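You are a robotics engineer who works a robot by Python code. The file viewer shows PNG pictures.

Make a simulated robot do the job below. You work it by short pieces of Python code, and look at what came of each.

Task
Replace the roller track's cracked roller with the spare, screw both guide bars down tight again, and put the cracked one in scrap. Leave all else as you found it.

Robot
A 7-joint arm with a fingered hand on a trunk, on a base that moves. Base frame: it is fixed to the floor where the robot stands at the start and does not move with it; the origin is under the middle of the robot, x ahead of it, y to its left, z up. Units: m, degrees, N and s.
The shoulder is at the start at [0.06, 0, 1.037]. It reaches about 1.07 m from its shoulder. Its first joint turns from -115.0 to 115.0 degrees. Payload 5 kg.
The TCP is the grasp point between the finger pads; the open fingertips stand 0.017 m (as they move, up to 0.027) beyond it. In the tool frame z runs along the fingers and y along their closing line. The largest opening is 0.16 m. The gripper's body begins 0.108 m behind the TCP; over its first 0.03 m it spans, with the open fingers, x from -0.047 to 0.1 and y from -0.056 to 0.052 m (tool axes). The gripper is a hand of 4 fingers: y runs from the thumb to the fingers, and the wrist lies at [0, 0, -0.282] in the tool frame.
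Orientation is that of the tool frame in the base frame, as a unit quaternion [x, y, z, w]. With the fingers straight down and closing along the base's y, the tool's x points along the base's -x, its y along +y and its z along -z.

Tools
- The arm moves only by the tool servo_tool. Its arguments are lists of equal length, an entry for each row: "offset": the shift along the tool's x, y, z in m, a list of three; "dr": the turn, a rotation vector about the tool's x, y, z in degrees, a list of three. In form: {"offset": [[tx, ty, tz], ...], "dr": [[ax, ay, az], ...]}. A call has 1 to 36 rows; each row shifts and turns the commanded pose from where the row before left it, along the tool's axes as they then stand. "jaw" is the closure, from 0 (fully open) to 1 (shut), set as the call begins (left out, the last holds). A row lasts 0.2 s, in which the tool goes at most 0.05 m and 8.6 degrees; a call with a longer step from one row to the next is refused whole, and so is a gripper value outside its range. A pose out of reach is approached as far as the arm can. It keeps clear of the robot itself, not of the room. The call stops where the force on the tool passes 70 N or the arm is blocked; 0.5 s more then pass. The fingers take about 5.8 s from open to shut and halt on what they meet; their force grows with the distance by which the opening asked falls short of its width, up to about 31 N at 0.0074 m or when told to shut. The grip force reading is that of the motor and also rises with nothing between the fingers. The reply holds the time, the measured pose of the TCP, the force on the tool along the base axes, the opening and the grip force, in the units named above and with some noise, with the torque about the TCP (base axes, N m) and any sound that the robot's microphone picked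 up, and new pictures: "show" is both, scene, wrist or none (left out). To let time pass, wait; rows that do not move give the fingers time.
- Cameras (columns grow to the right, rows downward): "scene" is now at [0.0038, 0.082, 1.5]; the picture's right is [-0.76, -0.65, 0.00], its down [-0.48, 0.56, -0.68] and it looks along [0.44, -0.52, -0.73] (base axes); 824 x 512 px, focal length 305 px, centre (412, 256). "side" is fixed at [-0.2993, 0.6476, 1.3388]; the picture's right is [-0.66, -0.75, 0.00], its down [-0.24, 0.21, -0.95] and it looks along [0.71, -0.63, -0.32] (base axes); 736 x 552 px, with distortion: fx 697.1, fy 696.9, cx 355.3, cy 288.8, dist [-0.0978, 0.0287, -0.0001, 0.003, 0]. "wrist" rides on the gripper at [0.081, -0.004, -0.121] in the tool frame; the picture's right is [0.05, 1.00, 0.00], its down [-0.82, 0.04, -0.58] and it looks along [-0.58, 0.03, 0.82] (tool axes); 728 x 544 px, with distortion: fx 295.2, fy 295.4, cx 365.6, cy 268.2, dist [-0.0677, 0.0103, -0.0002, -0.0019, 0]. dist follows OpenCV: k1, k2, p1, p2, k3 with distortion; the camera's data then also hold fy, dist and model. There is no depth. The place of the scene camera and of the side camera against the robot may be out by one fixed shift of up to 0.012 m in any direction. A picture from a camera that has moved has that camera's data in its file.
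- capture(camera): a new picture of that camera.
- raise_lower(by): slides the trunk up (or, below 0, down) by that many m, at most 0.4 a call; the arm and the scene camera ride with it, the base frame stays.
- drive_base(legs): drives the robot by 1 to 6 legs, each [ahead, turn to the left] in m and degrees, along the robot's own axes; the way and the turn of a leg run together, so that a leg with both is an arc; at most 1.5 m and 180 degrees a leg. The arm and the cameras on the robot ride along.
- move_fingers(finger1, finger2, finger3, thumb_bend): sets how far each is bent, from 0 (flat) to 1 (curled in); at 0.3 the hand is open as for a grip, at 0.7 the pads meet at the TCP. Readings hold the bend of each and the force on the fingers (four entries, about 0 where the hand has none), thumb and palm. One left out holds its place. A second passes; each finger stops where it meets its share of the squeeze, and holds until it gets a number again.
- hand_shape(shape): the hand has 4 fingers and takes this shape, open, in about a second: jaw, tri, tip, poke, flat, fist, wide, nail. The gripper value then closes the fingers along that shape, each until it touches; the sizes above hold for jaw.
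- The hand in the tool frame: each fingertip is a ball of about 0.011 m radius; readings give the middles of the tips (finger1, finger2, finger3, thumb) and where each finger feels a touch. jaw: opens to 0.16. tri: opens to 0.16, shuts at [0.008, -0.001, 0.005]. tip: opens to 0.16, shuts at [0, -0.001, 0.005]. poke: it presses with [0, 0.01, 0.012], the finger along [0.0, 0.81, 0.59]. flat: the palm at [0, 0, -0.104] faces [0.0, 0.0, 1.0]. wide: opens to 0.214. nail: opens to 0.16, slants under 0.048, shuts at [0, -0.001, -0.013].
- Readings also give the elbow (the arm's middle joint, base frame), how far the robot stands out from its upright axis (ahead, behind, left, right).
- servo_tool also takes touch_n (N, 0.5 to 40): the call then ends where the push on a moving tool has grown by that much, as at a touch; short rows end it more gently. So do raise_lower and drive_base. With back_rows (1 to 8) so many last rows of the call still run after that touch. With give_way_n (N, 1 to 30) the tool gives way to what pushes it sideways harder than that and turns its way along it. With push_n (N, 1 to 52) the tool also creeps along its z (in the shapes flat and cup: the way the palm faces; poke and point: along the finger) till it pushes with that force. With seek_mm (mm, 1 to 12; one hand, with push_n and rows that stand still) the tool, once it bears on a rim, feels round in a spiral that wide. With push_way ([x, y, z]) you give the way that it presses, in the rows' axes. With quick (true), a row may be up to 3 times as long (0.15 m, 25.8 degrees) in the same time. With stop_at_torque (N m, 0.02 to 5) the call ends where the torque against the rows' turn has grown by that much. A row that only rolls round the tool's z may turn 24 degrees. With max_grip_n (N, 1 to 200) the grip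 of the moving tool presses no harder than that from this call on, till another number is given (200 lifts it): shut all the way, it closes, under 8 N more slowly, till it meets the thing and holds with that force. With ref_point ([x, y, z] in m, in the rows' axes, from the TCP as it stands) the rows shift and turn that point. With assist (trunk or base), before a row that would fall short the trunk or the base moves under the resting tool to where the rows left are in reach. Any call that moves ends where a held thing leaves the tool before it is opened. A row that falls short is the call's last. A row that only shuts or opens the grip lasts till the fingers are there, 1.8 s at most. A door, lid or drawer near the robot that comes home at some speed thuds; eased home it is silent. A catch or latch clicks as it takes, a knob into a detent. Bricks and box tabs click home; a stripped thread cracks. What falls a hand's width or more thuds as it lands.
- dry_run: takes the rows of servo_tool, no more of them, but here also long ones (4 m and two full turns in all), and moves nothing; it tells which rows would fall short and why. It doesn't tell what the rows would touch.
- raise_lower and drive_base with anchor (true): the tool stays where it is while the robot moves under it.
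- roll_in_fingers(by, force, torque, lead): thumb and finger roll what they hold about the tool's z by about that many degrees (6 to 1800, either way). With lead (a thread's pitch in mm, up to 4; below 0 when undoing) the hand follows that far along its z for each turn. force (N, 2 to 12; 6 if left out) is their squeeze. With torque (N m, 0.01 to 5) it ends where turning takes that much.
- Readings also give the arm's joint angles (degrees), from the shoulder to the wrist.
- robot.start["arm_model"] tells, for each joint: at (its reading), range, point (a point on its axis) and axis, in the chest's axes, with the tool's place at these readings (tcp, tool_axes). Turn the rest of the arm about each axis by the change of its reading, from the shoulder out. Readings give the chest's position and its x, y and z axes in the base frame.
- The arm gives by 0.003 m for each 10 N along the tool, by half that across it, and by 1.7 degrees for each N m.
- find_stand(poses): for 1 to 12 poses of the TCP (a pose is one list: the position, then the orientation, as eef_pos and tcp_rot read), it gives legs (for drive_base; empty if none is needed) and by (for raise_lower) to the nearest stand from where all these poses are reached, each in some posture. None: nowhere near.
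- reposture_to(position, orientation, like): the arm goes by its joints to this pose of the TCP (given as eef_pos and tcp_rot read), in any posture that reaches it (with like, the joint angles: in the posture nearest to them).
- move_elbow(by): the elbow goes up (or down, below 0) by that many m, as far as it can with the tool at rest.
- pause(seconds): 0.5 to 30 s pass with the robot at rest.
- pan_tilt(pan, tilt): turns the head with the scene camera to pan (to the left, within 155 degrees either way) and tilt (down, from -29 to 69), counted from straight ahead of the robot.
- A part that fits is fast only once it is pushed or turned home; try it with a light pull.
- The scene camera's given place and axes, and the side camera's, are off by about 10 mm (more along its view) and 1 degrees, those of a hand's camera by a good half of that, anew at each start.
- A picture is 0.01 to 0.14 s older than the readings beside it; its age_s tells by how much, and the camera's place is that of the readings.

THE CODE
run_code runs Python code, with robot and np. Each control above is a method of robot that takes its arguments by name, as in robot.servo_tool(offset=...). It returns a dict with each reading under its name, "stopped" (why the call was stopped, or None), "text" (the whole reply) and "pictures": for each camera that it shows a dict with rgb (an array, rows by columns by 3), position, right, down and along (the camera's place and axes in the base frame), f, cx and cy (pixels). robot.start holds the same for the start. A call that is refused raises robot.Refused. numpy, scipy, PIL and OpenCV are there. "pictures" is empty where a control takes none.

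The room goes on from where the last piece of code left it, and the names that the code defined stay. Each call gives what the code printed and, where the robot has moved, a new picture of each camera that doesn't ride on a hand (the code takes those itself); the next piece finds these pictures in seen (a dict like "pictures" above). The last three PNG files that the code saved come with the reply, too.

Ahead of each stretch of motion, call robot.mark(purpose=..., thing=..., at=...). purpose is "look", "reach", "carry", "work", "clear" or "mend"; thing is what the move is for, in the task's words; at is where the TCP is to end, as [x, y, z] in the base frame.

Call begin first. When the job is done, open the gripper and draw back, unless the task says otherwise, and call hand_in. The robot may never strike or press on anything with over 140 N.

Request:
begin()

```text
The code runs in /workdir/runs/start0.
t: 0.0
eef_pos: [0.4527, -0.4347, 1.041]
tcp_rot: [0.0, 1.0, 0.0, 0.0]
wrist_force: [-0.2, -0.6, 0.1]
moment: [0.01, -0.01, -0.02]
finger_gap: 0.1599
grasp_force: 0.0
shape: jaw
bend: [0.3, 0.3, 0.3, 0.3]
finger forces: [0.0, 0.0, 0.0, 0.0, 0.0, 0.1]
fingertips: [[0.0306, 0.0905, 0.0066], [0.0004, 0.0899, 0.0071], [-0.0301, 0.09, 0.0065], [-0.0003, -0.0923, 0.0044]]
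joint angles: [65.0, 25.8, 24.3, 78.8, -38.2, 92.7, -158.2]
elbow: [0.1601, -0.1728, 1.3701]
trunk travel left (down, up): [-0.646, 0.344]
robot x, y, heading: [-0.0035, 0.0001, 0.1]
stands out: [0.517, 0.302, 0.345, 0.544]
chest position: [0.0004, 0.0006, 1.0365]
chest axes: [[1.0, 0.0, 0.0], [0.0, 1.0, 0.0001], [0.0, -0.0001, 1.0]]
head pan, tilt: [-49.4, 47.1]
at 0 s; pictures: scene, side
```

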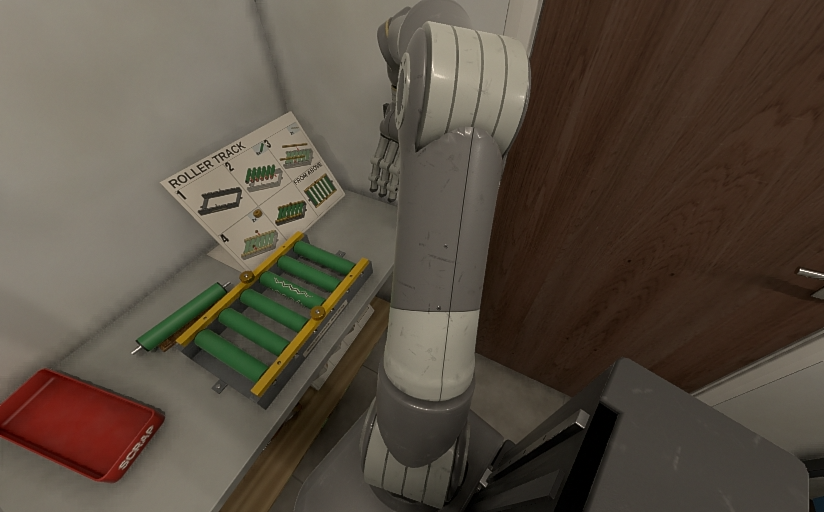

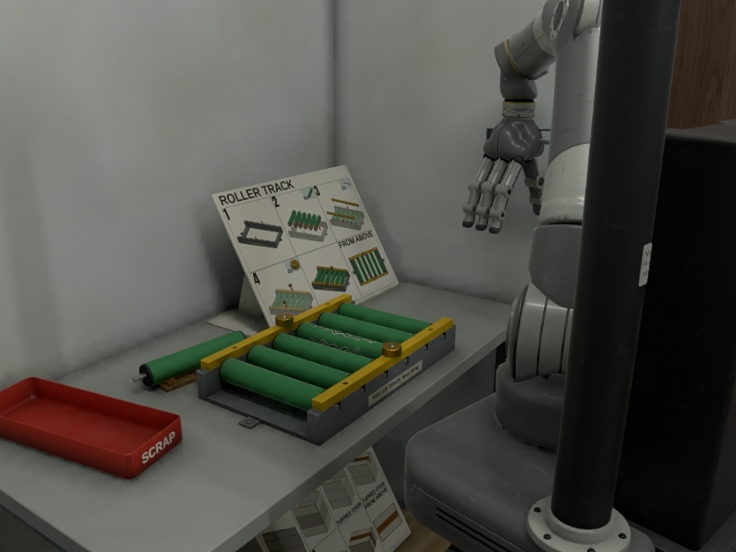

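```python
from PIL import Image
import cv2, json
print(robot.start.keys())
for k,v in robot.start.items():
    if k not in('pictures',): print(k, v)
P=robot.start['pictures']
for c in P:
    print(c,{k:v for k,v in P[c].items() if k!='rgb'})
def crop(pic,box,s,name):
    im=Image.fromarray(pic['rgb'] if isinstance(pic,dict) else pic).crop(box)
    im=im.resize((int(im.width*s),int(im.height*s)),Image.BICUBIC); im.save(name)
crop(P['scene'],(150,100,360,290),5,'a.png')
crop(P['scene'],(120,220,390,420),5,'b.png')
crop(P['side'],(120,260,470,460),4,'c.png')
```

```text
dict_keys(['stopped', 'text', 't', 'eef_pos', 'tcp_rot', 'wrist_force', 'moment', 'finger_gap', 'grasp_force', 'shape', 'bend', 'finger forces', 'fingertips', 'joint angles', 'elbow', 'trunk travel left (down, up)', 'robot x, y, heading', 'stands out', 'chest position', 'chest axes', 'head pan, tilt', 'pictures', 'arm_model'])
stopped None
text t: 0.0
eef_pos: [0.4527, -0.4347, 1.041]
tcp_rot: [0.0, 1.0, 0.0, 0.0]
wrist_force: [-0.2, -0.6, 0.1]
moment: [0.01, -0.01, -0.02]
finger_gap: 0.1599
grasp_force: 0.0
shape: jaw
bend: [0.3, 0.3, 0.3, 0.3]
finger forces: [0.0, 0.0, 0.0, 0.0, 0.0, 0.1]
fingertips: [[0.0306, 0.0905, 0.0066], [0.0004, 0.0899, 0.0071], [-0.0301, 0.09, 0.0065], [-0.0003, -0.0923, 0.0044]]
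joint angles: [65.0, 25.8, 24.3, 78.8, -38.2, 92.7, -158.2]
elbow: [0.1601, -0.1728, 1.3701]
trunk travel left (down, up): [-0.646, 0.344]
robot x, y, heading: [-0.0035, 0.0001, 0.1]
stands out: [0.517, 0.302, 0.345, 0.544]
chest position: [0.0004, 0.0006, 1.0365]
chest axes: [[1.0, 0.0, 0.0], [0.0, 1.0, 0.0001], [0.0, -0.0001, 1.0]]
head pan, tilt: [-49.4, 47.1]
t 0.0
eef_pos [0.4527, -0.4347, 1.041]
tcp_rot [0.0, 1.0, 0.0, 0.0]
wrist_force [-0.2, -0.6, 0.1]
moment [0.01, -0.01, -0.02]
finger_gap 0.1599
grasp_force 0.0
shape jaw
bend [0.3, 0.3, 0.3, 0.3]
finger forces [0.0, 0.0, 0.0, 0.0, 0.0, 0.1]
fingertips [[0.0306, 0.0905, 0.0066], [0.0004, 0.0899, 0.0071], [-0.0301, 0.09, 0.0065], [-0.0003, -0.0923, 0.0044]]
joint angles [65.0, 25.8, 24.3, 78.8, -38.2, 92.7, -158.2]
elbow [0.1601, -0.1728, 1.3701]
trunk travel left (down, up) [-0.646, 0.344]
robot x, y, heading [-0.0035, 0.0001, 0.1]
stands out [0.517, 0.302, 0.345, 0.544]
chest position [0.0004, 0.0006, 1.0365]
chest axes [[1.0, 0.0, 0.0], [0.0, 1.0, 0.0001], [0.0, -0.0001, 1.0]]
head pan, tilt [-49.4, 47.1]
arm_model {'at': [64.96, 25.82, 24.31, 78.83, -38.24, 92.69, -158.2], 'range': [[-112.0, 112.0], [-18.0, 155.0], [-147.0, 147.0], [2.0, 147.0], [-164.0, 164.0], [-164.0, 164.0], [-172.0, 172.0]], 'point': [[0.06, 0.0001, -0.0999], [0.06, 0.0001, 0.0001], [0.0814, -0.0457, 0.1045], [0.1597, -0.175, 0.3327], [0.2548, -0.2658, 0.3436], [0.4532, -0.4355, 0.2861], [0.4532, -0.4355, 0.2161]], 'axis': [[0.0, -0.0001, -1.0], [0.906, 0.4233, 0.0], [0.1843, -0.3945, 0.9002], [0.6688, 0.7215, 0.1792], [0.7423, -0.6347, -0.2149], [0.804, 0.3216, -0.5001], [0.0, 0.0, -1.0]], 'slides': [False, False, False, False, False, False, False], 'tcp': [0.4532, -0.4355, 0.0044], 'tool_axes': [[-1.0, 0.0, 0.0], [0.0, 1.0, 0.0], [0.0,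 0.0, -1.0]]}
scene {'position': array([0.0038, 0.082 , 1.5   ]), 'right': array([-0.7596, -0.6503,  0.    ]), 'down': array([-0.4767,  0.5569, -0.6801]), 'along': array([ 0.4423, -0.5166, -0.7331]), 'f': 304.6, 'cx': 412.0, 'cy': 256.0, 'age_s': 0.028}
wrist {'position': array([ 0.3741, -0.4396,  1.1636]), 'right': array([-5.120e-02,  9.987e-01, -4.000e-04]), 'down': array([0.8153, 0.0421, 0.5775]), 'along': array([ 0.5768,  0.0292, -0.8164]), 'f': 295.2, 'cx': 365.6, 'cy': 268.2, 'fy': 295.4, 'dist': array([-0.0677,  0.0103, -0.0002, -0.0019,  0.    ]), 'model': 'radial', 'age_s': 0.035}
side {'position': array([-0.2993,  0.6476,  1.3388]), 'right': array([-0.6646, -0.7472,  0.    ]), 'down': array([-0.2381,  0.2118, -0.9479]), 'along': array([ 0.7082, -0.63  , -0.3187]), 'f': 697.1, 'cx': 355.3, 'cy': 288.8, 'fy': 696.9, 'dist': array([-0.0978,  0.0287, -0.0001,  0.003 ,  0.    ]), 'model': 'radial', 'age_s': 0.026}
at 0 s; pictures: a.png, b.png, c.png
```

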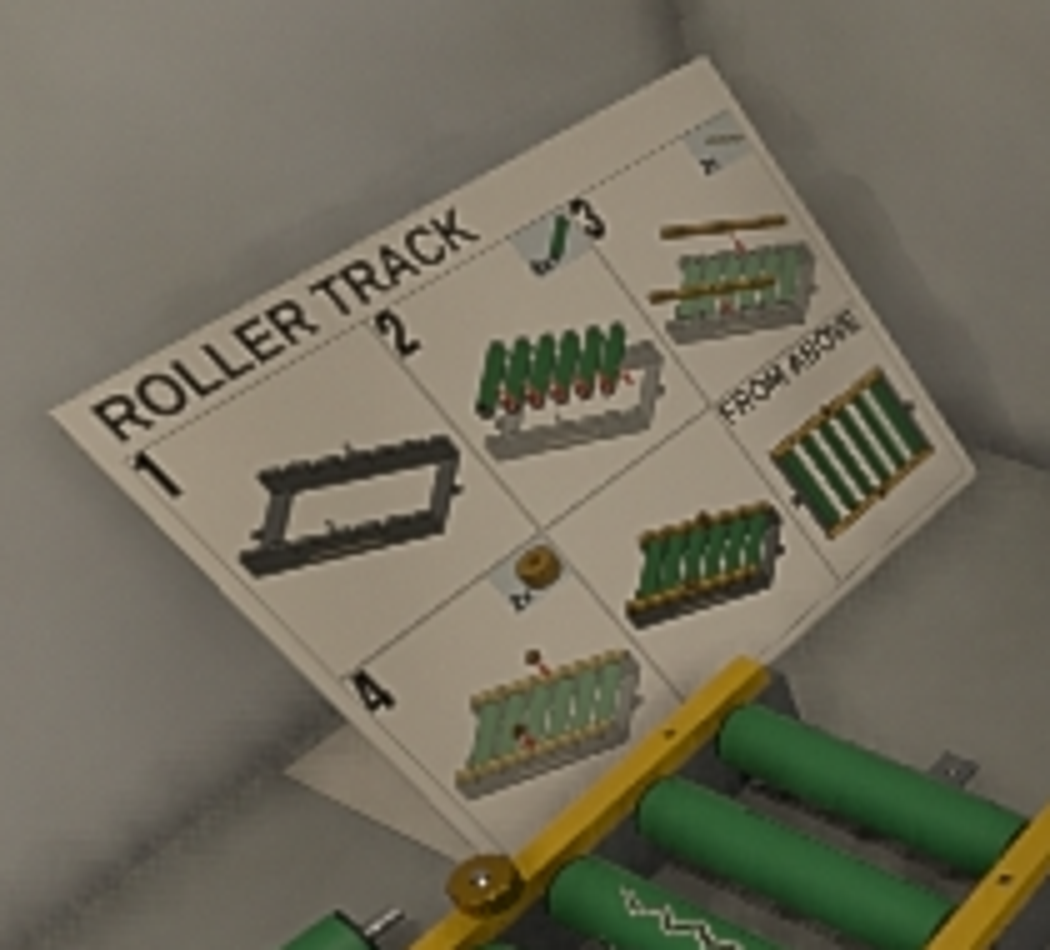

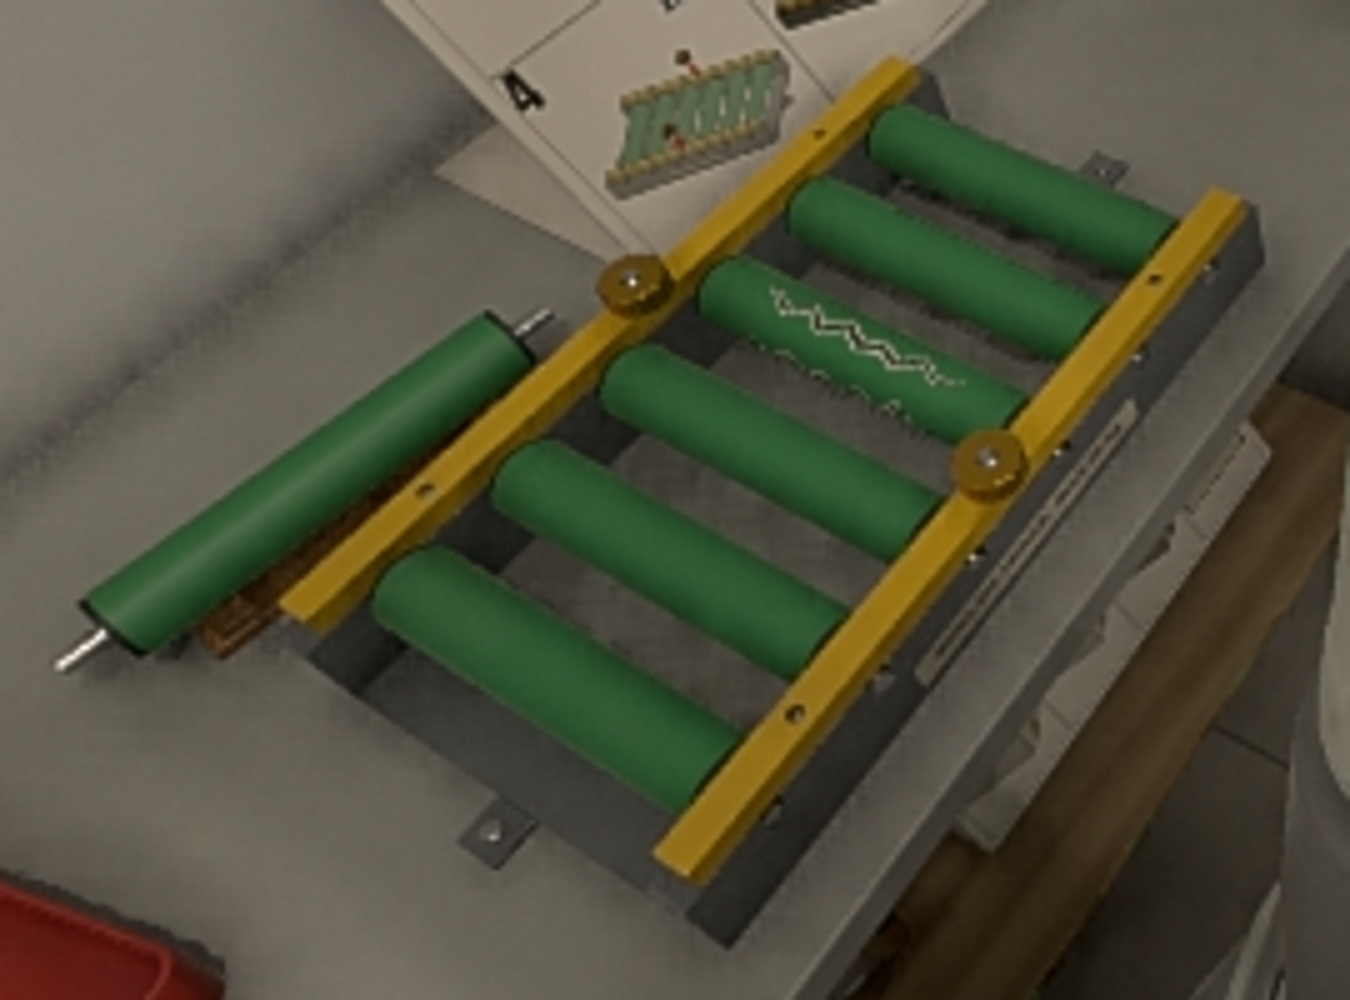

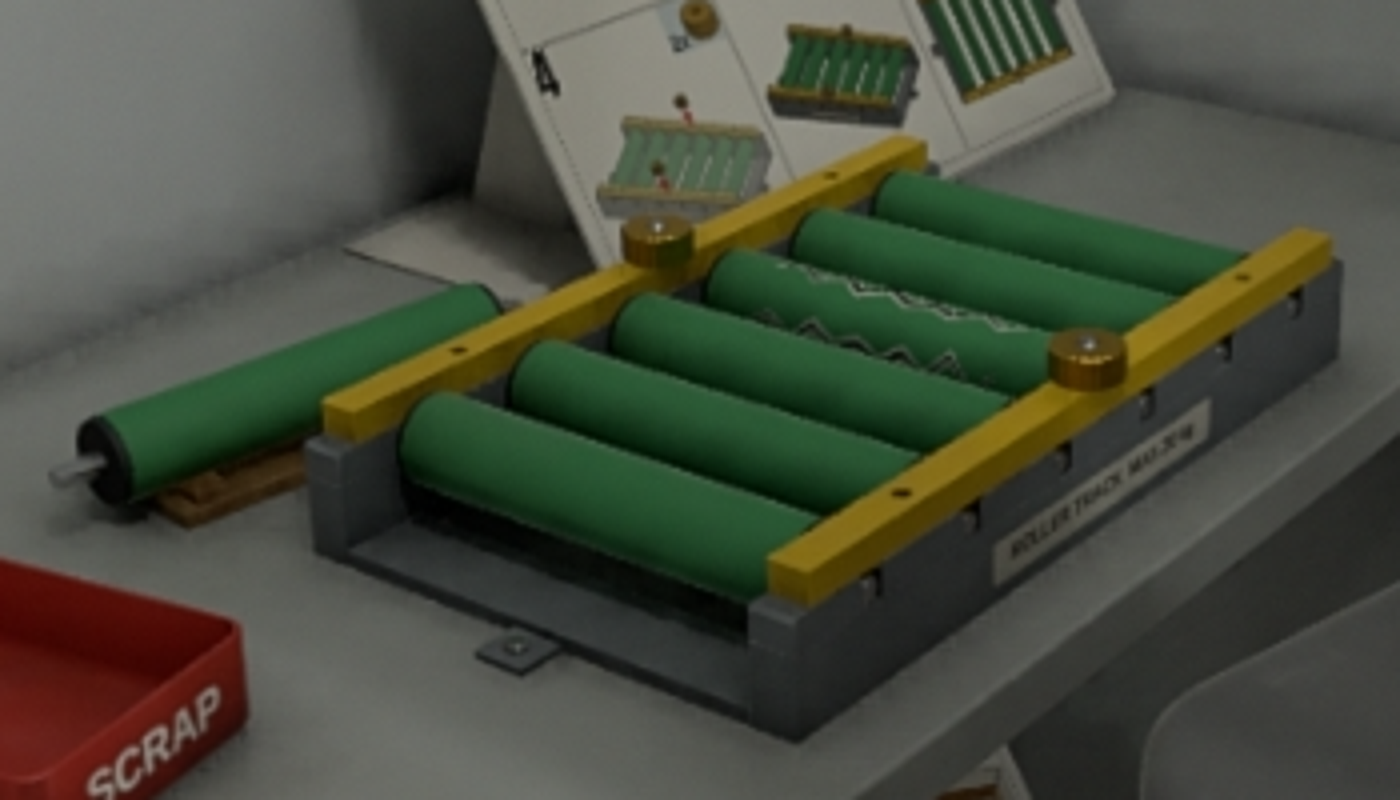

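```python
from scipy.spatial.transform import Rotation as Rot
def Kd(pic):
    K=np.array([[pic['f'],0,pic['cx']],[0,pic.get('fy',pic['f']),pic['cy']],[0,0,1.]])
    d=np.array(pic.get('dist',np.zeros(5)),float)
    return K,d
def Rc(pic): return np.stack([pic['right'],pic['down'],pic['along']],1)
def ray(pic,uv):
    K,d=Kd(pic)
    n=cv2.undistortPointsIter(np.array([[uv]],float),K,d,None,None,(3,100,1e-9))[0,0]
    v=Rc(pic)@np.array([n[0],n[1],1.]); return np.array(pic['position']),v/np.linalg.norm(v)
def proj(pic,X):
    K,d=Kd(pic); X=np.atleast_2d(np.array(X,float))
    c=(X-pic['position'])@Rc(pic)
    return cv2.projectPoints(c,np.zeros(3),np.zeros(3),K,d)[0][:,0]
def tri(obs):
    A=np.zeros((3,3));b=np.zeros(3);rs=[ray(p,uv) for p,uv in obs]
    for o,v in rs:
        M=np.eye(3)-np.outer(v,v);A+=M;b+=M@o
    X=np.linalg.solve(A,b)
    return X,[float(np.linalg.norm(np.cross(X-o,v))) for o,v in rs]
def onz(pic,uv,z):
    o,v=ray(pic,uv); return o+v*(z-o[2])/v[2]
np.set_printoptions(precision=4,suppress=True,linewidth=160)
sb=lambda x,y:(120+x/5-0.5,220+y/5-0.5)
sc=lambda x,y:(120+x/4-0.5,260+y/4-0.5)
pts={'nutFar':((632,281),(657,227)),'nutNear':((988,458),(1089,345)),
'hFarL':((425,489),(458,350)),'hFarR':((819,133),(831,175)),'hNearL':((795,713),(902,493)),'hNearR':((1155,279),(1243,277)),
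'tab':((491,831),(516,647)),'frameNLbot':((728,947),(797,742)),'axleL':((58,667),(55,479)),
'barNL_out':((693,876),(806,571)),'barNL_in':((655,853),(769,556)),'barNR_out':((1243,199),(1329,235)),'barFL_in':((305,615),(352,408)),'barFR_in':((915,67),(925,141))}
T0={}
for k,(a,b) in pts.items():
    X,e=tri([(P['scene'],sb(*a)),(P['side'],sc(*b))]);T0[k]=X;print(k,X,np.round(e,4))
Image.fromarray(P['wrist']['rgb']).resize((1456,1088),Image.BICUBIC).save('a.png')
crop(P['side'],(200,155,410,335),6,'b.png')
```

```text
nutFar [ 0.634  -0.0145  0.9062] [0.0006 0.0006]
nutNear [ 0.4162 -0.066   0.9049] [0.0004 0.0004]
hFarL [0.6046 0.108  0.8929] [0.0017 0.0017]
hFarR [ 0.6691 -0.141   0.8911] [0.0013 0.0013]
hNearL [0.3851 0.0585 0.893 ] [0.0001 0.0001]
hNearR [ 0.4495 -0.1929  0.8896] [0.001 0.001]
tab [0.4738 0.1695 0.8345] [0.0009 0.0009]
frameNLbot [0.3585 0.1298 0.8309] [0.0002 0.0002]
axleL [0.6712 0.2566 0.8582] [0.0021 0.0021]
barNL_out [0.3603 0.1211 0.8924] [0.0017 0.0017]
barNL_in [0.3771 0.1253 0.8937] [0.0003 0.0003]
barNR_out [ 0.4578 -0.2613  0.8886] [0.0026 0.0026]
barFL_in [0.5815 0.1702 0.8935] [0.0012 0.0012]
barFR_in [ 0.677  -0.2091  0.8896] [0.0001 0.0001]
at 0 s; pictures: a.png, b.png
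```

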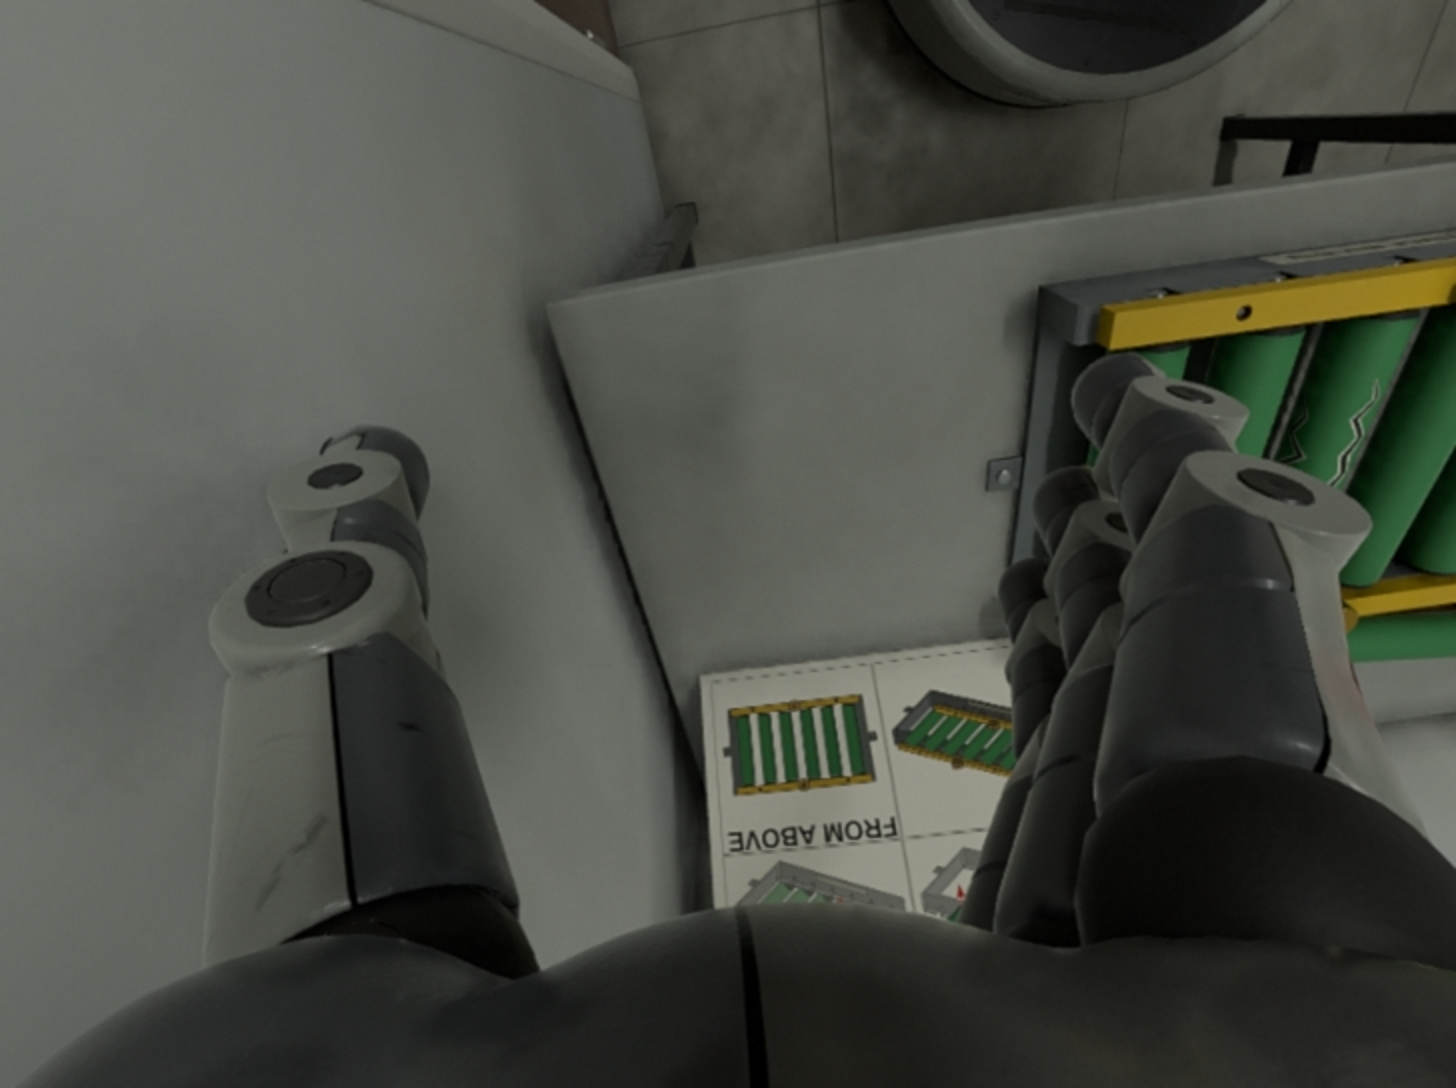

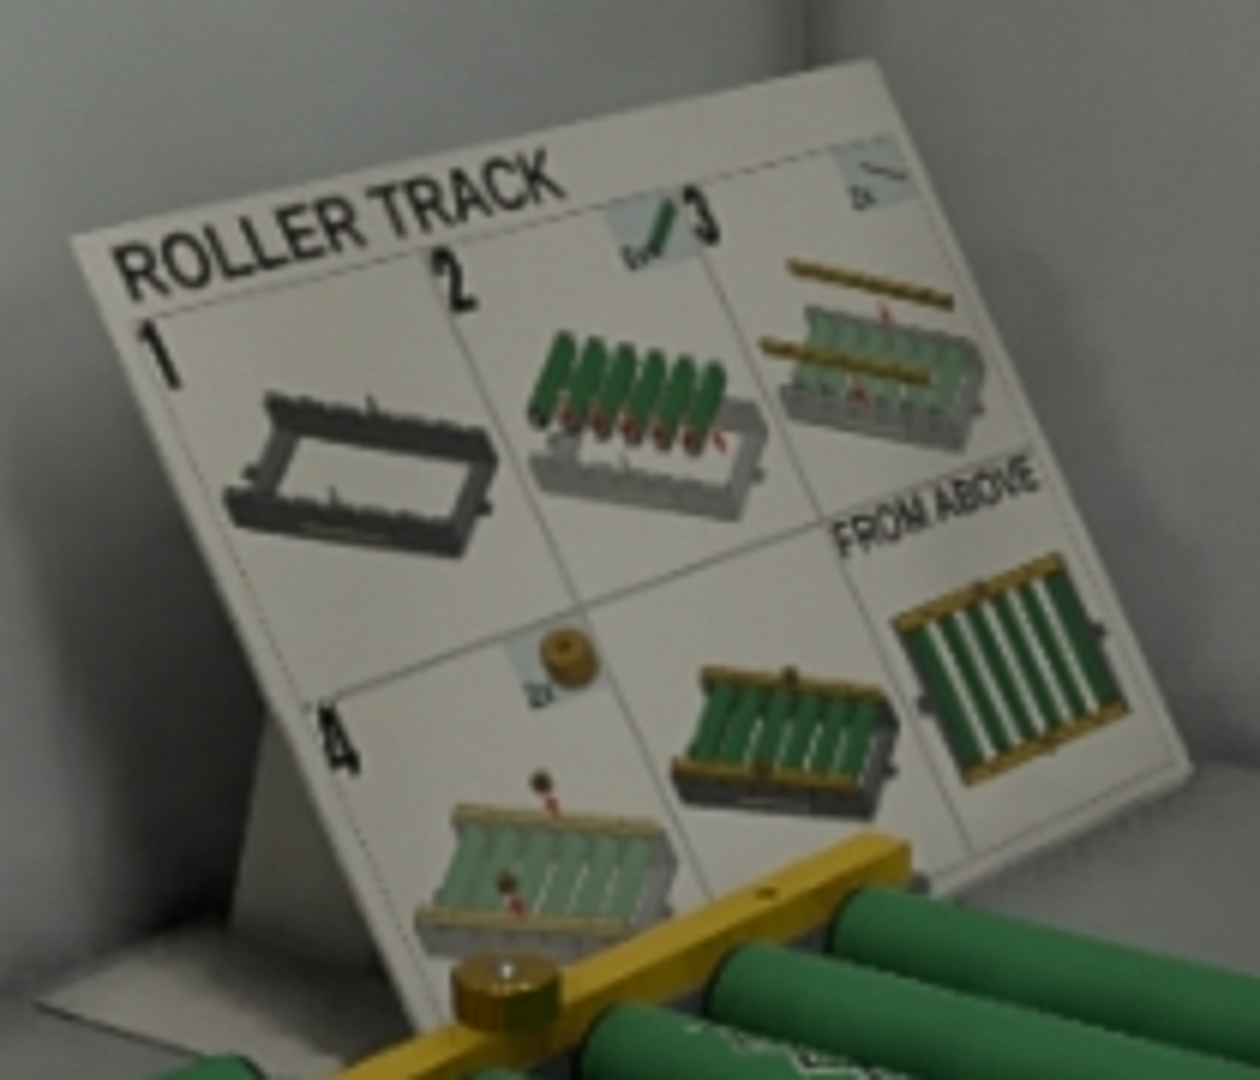

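```python
sa=lambda x,y:(150+x/5-0.5,100+y/5-0.5)
sd=lambda x,y:(200+x/6-0.5,155+y/6-0.5)
for k,(a,b) in {'cardTL':((50,411),(68,235)),'cardTR':((704,55),(874,58)),'cardBR':((976,474),(1192,773)),'foot':((285,773),(35,1002))}.items():
    X,e=tri([(P['scene'],sa(*a)),(P['side'],sd(*b))]);T0[k]=X;print(k,X,np.round(e,4))
def ortho(pic,z,xr=(0.2,1.0),yr=(-0.6,0.7),res=0.001,grid=0.1):
    xs=np.arange(xr[1],xr[0],-res);ys=np.arange(yr[1],yr[0],-res)
    XX,YY=np.meshgrid(xs,ys,indexing='ij')
    X=np.stack([XX.ravel(),YY.ravel(),np.full(XX.size,z)],1)
    c=(X-pic['position'])@Rc(pic);K,d=Kd(pic)
    x=c[:,0]/c[:,2];y=c[:,1]/c[:,2];r2=x*x+y*y
    rad=1+d[0]*r2+d[1]*r2*r2
    u=K[0,0]*(x*rad+2*d[2]*x*y+d[3]*(r2+2*x*x))+K[0,2];v=K[1,1]*(y*rad+d[2]*(r2+2*y*y)+2*d[3]*x*y)+K[1,2]
    u[c[:,2]<0.01]=-10
    im=cv2.remap(pic['rgb'],u.reshape(XX.shape).astype('f4'),v.reshape(XX.shape).astype('f4'),cv2.INTER_CUBIC)
    im=np.ascontiguousarray(np.clip(im*1.4,0,255).astype('u1'))
    for x in np.arange(np.ceil(xr[0]/grid)*grid,xr[1],grid):
        r=int(round((xr[1]-x)/res));cv2.line(im,(0,r),(im.shape[1],r),(0,255,255),1);cv2.putText(im,'%.2f'%x,(2,r-2),0,0.45,(255,255,0),1)
    for y in np.arange(np.ceil(yr[0]/grid)*grid,yr[1],grid):
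        r=int(round((yr[1]-y)/res));cv2.line(im,(r,0),(r,im.shape[0]),(0,255,255),1);cv2.putText(im,'%.2f'%y,(r+2,12),0,0.45,(255,255,0),1)
    return im
Image.fromarray(ortho(P['scene'],0.83)).save('a.png')
Image.fromarray(ortho(P['side'],0.83)).save('b.png')
Image.fromarray(ortho(P['wrist'],0.83)).save('c.png')
```

```text
cardTL [0.8364 0.0008 1.0989] [0.0037 0.0037]
cardTR [ 0.9557 -0.4325  1.0969] [0.0042 0.0042]
cardBR [ 0.8025 -0.4674  0.8267] [0.0005 0.0005]
foot [0.8802 0.0065 0.8308] [0.002 0.002]
at 0 s; pictures: a.png, b.png, c.png
```

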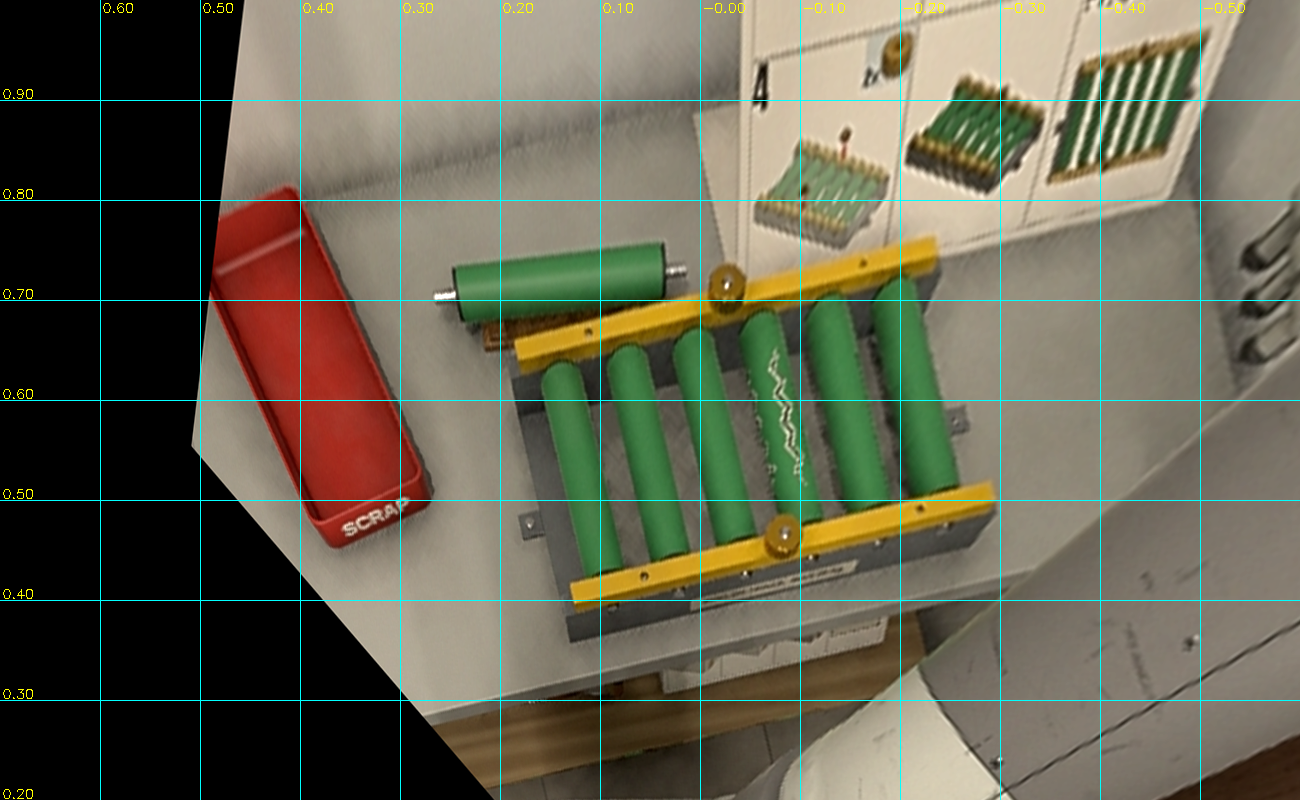

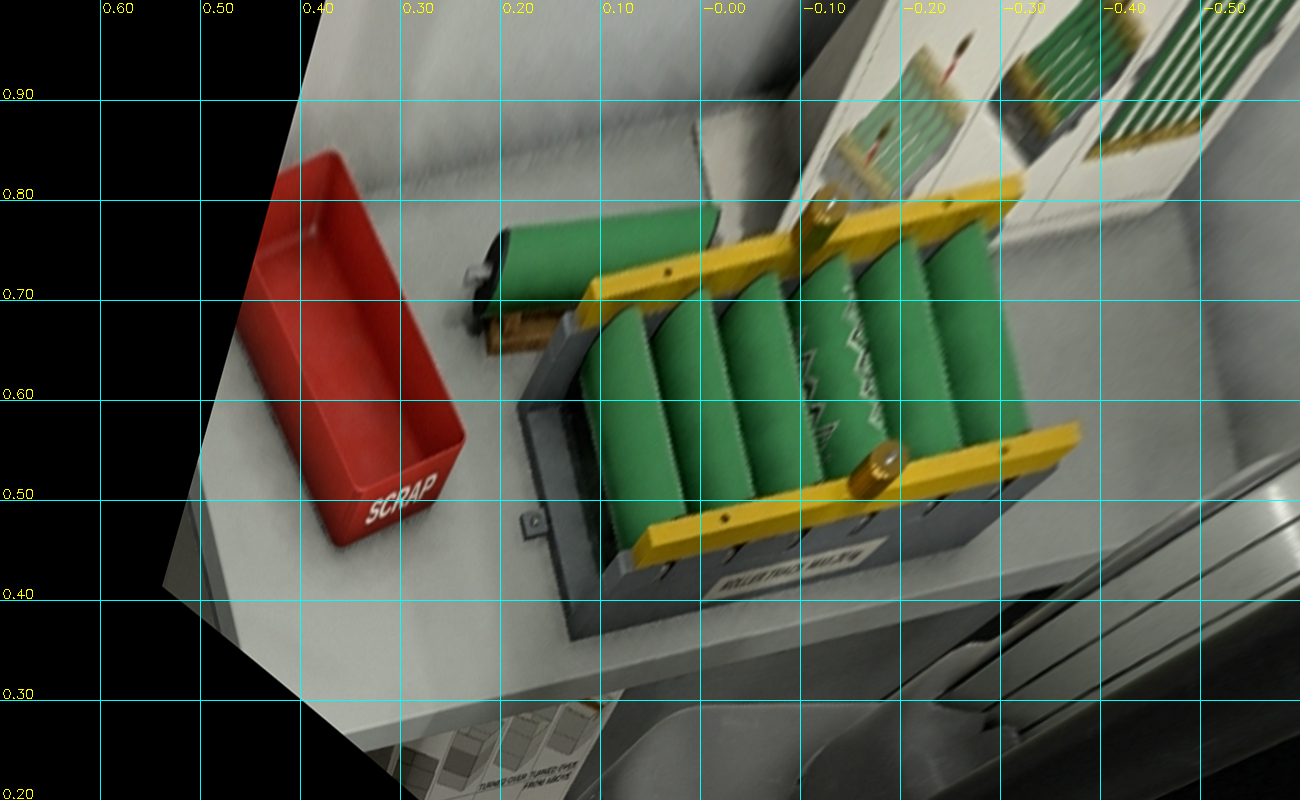

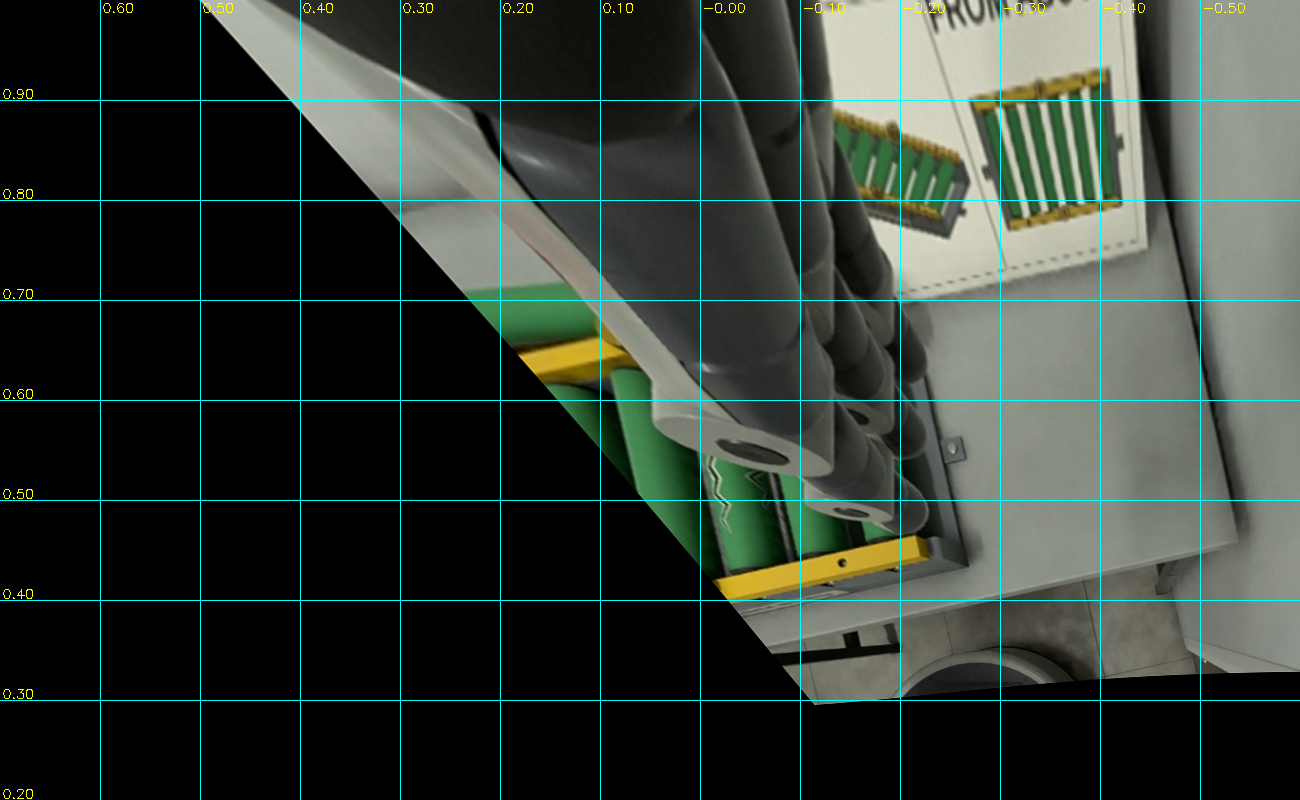

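```python
from scipy.interpolate import CubicSpline, PchipInterpolator
from scipy.optimize import least_squares
AM=robot.start['arm_model']
def fk(q,chest=np.array([0,0,1.0365]),full=False):
    R=np.eye(3);t=np.zeros(3);pts=[]
    for i in range(7):
        p=np.array(AM['point'][i]);a=np.array(AM['axis'][i]);a=a/np.linalg.norm(a)
        pts.append(R@p+t+chest)
        Ri=Rot.from_rotvec(a*np.radians(q[i]-AM['at'][i])).as_matrix()
        t=R@(p-Ri@p)+t;R=R@Ri
    p=R@np.array(AM['tcp'])+t+chest;Rt=R@np.array(AM['tool_axes']).T
    return (p,Rt,pts) if full else (p,Rt)
def Rdown(h):
    y=np.array([np.cos(np.radians(h)),np.sin(np.radians(h)),0]);z=np.array([0,0,-1.])
    return np.stack([np.cross(y,z),y,z],1)
def heading(R): return np.degrees(np.arctan2(R[1,1],R[0,1]))
def rows_from(poses,p0,R0):
    off=[];dr=[]
    for p,R in poses:
        off.append((R0.T@(p-p0)).tolist());dr.append(np.degrees(Rot.from_matrix(R0.T@R).as_rotvec()).tolist());p0,R0=p,R
    return off,dr
def path(p0,h0,wps,step=0.03,astep=7.0,blend=0.03):
    # wps: list of (pos,heading); rounded polyline with eased speed
    W=np.array([list(p0)+[h0]]+[list(p)+[h] for p,h in wps],float)
    sc_=np.array([1/step]*3+[1/astep])
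    seg=np.array([max(np.linalg.norm(d[:3])/step,abs(d[3])/astep,1e-6) for d in np.diff(W,axis=0)])
    s=np.r_[0,np.cumsum(seg)];L=s[-1]
    ss=np.linspace(0,L,1001);D=np.stack([np.interp(ss,s,W[:,k]) for k in range(4)],1)
    if len(wps)>1:
        w=int(min(blend/step/L*1000,300));D2=D.copy()
        for i in range(1001):
            k=min(w,i,1000-i);D2[i]=D[i-k:i+k+1].mean(0)
        D=D2
    n=max(1,int(np.ceil(L)))
    while True:
        v=np.array([min(1,(i+1)/3,(n-i)/3) for i in range(n)])
        if v.sum()>=L:break
        n+=1
    st=np.cumsum(v)/v.sum()*L
    Q=np.stack([np.interp(st,ss,D[:,k]) for k in range(4)],1)
    return [(q[:3],Rdown(q[3])) for q in Q]
S={'p':np.array(robot.start['eef_pos']),'h':90.0}
def dry(wps,p0=None,h0=None,**k):
    off,dr=rows_from(path(S['p'],S['h'],wps,**k),S['p'],Rdown(S['h']))
    r=robot.dry_run(offset=off,dr=dr);print(len(off),r['text']);return r
r=dry([((0.43,-0.2,1.0),50),((0.416,-0.066,0.95),14),((0.416,-0.066,0.88),14)],step=0.05,astep=15)
print(r.keys())
r=dry([((0.43,-0.2,1.0),150),((0.416,-0.066,0.95),194),((0.416,-0.066,0.88),194)],step=0.05,astep=15)
def ik(p,R,q0):
    lo=np.array(AM['range'])[:,0].copy();hi=np.array(AM['range'])[:,1].copy();lo[6]=-400;hi[6]=400
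    def f(q):
        a,b=fk(q);return np.r_[(a-p)*1000,Rot.from_matrix(b.T@R).as_rotvec()*300,(q-q0)[:4]*0.003]
    s=least_squares(f,q0,bounds=(lo,hi));return s.x,s.cost
for nm,p in [('near',(0.416,-0.066,0.88)),('far',(0.634,-0.0145,0.88)),('park',(0.343,0.356,0.83)),('tray',(0.61,0.37,0.85))]:
    for q0 in ([10,25,24,79,-38,93,-60],[10,25,24,79,38,-93,60]):
        print(nm,ik(np.array(p),Rdown(14),np.array(q0,float)))
```

```text
12 every row is in reach
fingertips at the last pose, as now bent (base frame): [[0.497, -0.016, 0.873], [0.504, -0.045, 0.873], [0.511, -0.074, 0.873], [0.327, -0.089, 0.876]]
dict_keys(['stopped', 'text', 'every row is in reach', 'fingertips at the last pose, as now bent (base frame)', 'pictures'])
12 would fall short: row 9, 10, 11 (row 9: joint 7 at its end (1 is at the shoulder); short by 0.045 m and 15.0 degrees; another posture of the arm reaches the last pose; with assist the robot looks for a place from which the rows are in reach)
fingertips at the last pose, as now bent (base frame): [[0.336, -0.118, 0.873], [0.329, -0.089, 0.873], [0.322, -0.06, 0.873], [0.506, -0.045, 0.876]]
near (array([ 22.4102,   3.6186,  12.1804, 133.0678, -14.391 ,  50.5548, -36.7473]), np.float64(0.01653393043118651))
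near (array([ 22.4102,   3.6186,  12.1804, 133.0678, -14.391 ,  50.5548, -36.7473]), np.float64(0.016533930431187845))
far (array([ 15.6985,  31.2423,  18.9706,  94.4682, -29.6741,  65.9603, -24.7463]), np.float64(0.0015119943250429923))
far (array([ 15.6985,  31.2423,  18.9706,  94.4682, -29.6741,  65.9603, -24.7463]), np.float64(0.0015119943250429945))
park (array([-14.3534,  26.1628,  43.2393, 119.5645, -39.2979,  50.9738,  46.4187]), np.float64(0.01174531659846863))
park (array([-14.3534,  26.1627,  43.2392, 119.5645, -39.2979,  50.9738,  46.4186]), np.float64(0.011745316598414487))
tray (array([-15.0149,  48.3144,  31.8359,  74.2625, -47.2461,  76.094 ,  13.8579]), np.float64(0.005639185296887631))
tray (array([-15.015 ,  48.3143,  31.8358,  74.2625, -47.2459,  76.094 ,  13.8578]), np.float64(0.005639185297080413))
at 0 s; pictures: scene, side
```

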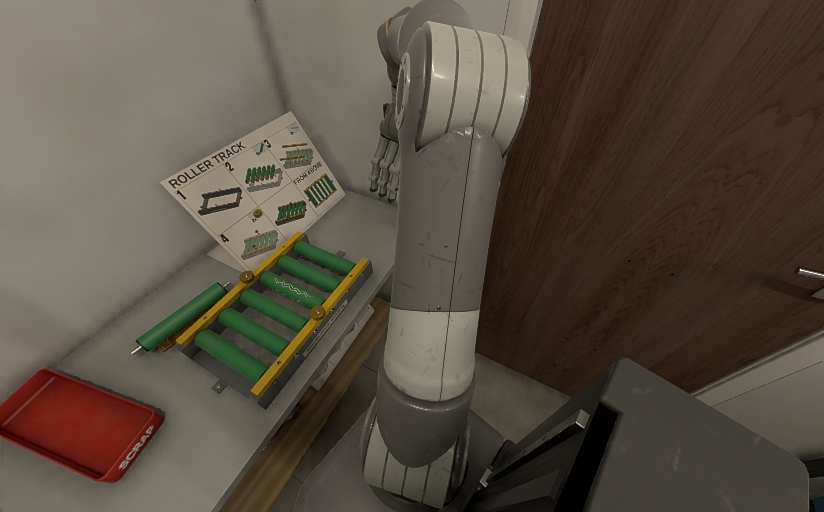

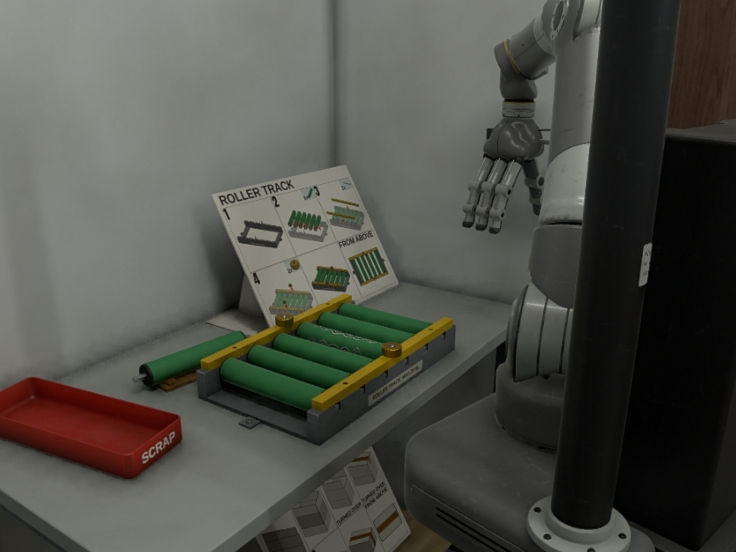

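```python
LOG=[];PICS={}
def show(r,keys=('t','stopped','eef_pos','wrist_force','moment','finger_gap','grasp_force','finger forces','fingertips','joint angles')):
    print(' | '.join('%s=%s'%(k,r.get(k)) for k in keys))
    R=Rot.from_quat(r['tcp_rot']).as_matrix();print('   head %.2f zaxis %s cmd %s'%(heading(R),R[:,2],S['p']))
    std={'stopped','text','t','eef_pos','tcp_rot','wrist_force','moment','finger_gap','grasp_force','shape','bend','finger forces','fingertips','joint angles','elbow','trunk travel left (down, up)','robot x, y, heading','stands out','chest position','chest axes','head pan, tilt','pictures'}
    ex={k:v for k,v in r.items() if k not in std}
    if ex:print('   extra',ex)
def go(wps,step=0.03,astep=7.0,blend=0.03,hold=0,quiet=False,**k):
    ps=path(S['p'],S['h'],wps,step,astep,blend)
    off,dr=rows_from(ps,S['p'],Rdown(S['h']))
    off+=[[0,0,0]]*hold;dr+=[[0,0,0]]*hold
    assert len(off)<=36,len(off)
    r=robot.servo_tool(offset=off,dr=dr,**k);LOG.append(r)
    S['p']=np.array(wps[-1][0],float);S['h']=wps[-1][1]
    if r['stopped'] or 'push_n' in k or 'give_way_n' in k:
        S['p']=np.array(r['eef_pos']);S['h']=heading(Rot.from_quat(r['tcp_rot']).as_matrix())
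    if not quiet:show(r)
    return r
def cap(name,cam='wrist',save=None,s=2):
    r=robot.capture(camera=cam);p=dict(r['pictures'][cam]);p['cam']=cam
    src=r if 'eef_pos' in r else LOG[-1]
    p['eef']=np.array(src['eef_pos']);p['R']=Rot.from_quat(src['tcp_rot']).as_matrix();p['tips']=np.array(src['fingertips'])
    PICS[name]=p
    if save: crop(p,(0,0,p['rgb'].shape[1],p['rgb'].shape[0]),s,save)
    return r
for c in P:
    p=dict(P[c]);p['cam']=c;p['eef']=np.array(robot.start['eef_pos']);p['R']=Rot.from_quat(robot.start['tcp_rot']).as_matrix();p['tips']=np.array(robot.start['fingertips']);PICS[c+'0']=p
robot.mark(purpose='look',thing='roller track',at=S['p'].tolist())
r=robot.pan_tilt(pan=-8,tilt=50);LOG.append(r)
robot.mark(purpose='reach',thing='thumb nut of the near guide bar',at=[0.416,-0.066,0.90])
r=robot.hand_shape(shape='nail');LOG.append(r);show(r)
r=go([((0.445,-0.36,1.04),88),((0.43,-0.19,1.03),55)],jaw=0.3)
r=cap('w1',save='a.png');print(r['text'])
```

```text
t=2.4 | stopped=None | eef_pos=[0.4527, -0.4347, 1.041] | wrist_force=[-0.5, 0.5, -1.0] | moment=[-0.04, 0.02, 0.0] | finger_gap=0.1599 | grasp_force=0.0 | finger forces=[0.0, 0.1, 0.0, 0.0, 0.1, 0.0] | fingertips=[[0.0309, 0.1243, -0.0135], [0.0004, 0.0899, 0.0071], [-0.0299, 0.1245, -0.0139], [0.0003, -0.0925, 0.0036]] | joint angles=[65.0, 25.8, 24.3, 78.8, -38.2, 92.7, -158.2]
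   head 90.00 zaxis [ 0.  0. -1.] cmd [ 0.4527 -0.4347  1.041 ]
t=4.9 | stopped=None | eef_pos=[0.4298, -0.1904, 1.0297] | wrist_force=[-0.2, -0.4, 0.7] | moment=[0.01, -0.01, -0.02] | finger_gap=0.1081 | grasp_force=0.0 | finger forces=[0.0, 0.1, 0.0, 0.0, 0.1, 0.0] | fingertips=[[0.0302, 0.1254, -0.0143], [0.0001, 0.0675, 0.0059], [-0.0299, 0.1249, -0.0144], [0.0, -0.0692, 0.0052]] | joint angles=[54.9, -0.4, 27.6, 112.6, -22.7, 80.2, -105.2]
   head 54.98 zaxis [-0.0006 -0.0019 -1.    ] cmd [ 0.43 -0.19  1.03]
   extra {"joints allow a turn about the tool's z of": [270.0, -60.0]}
taken
at 5 s; pictures: scene, side, a.png
```

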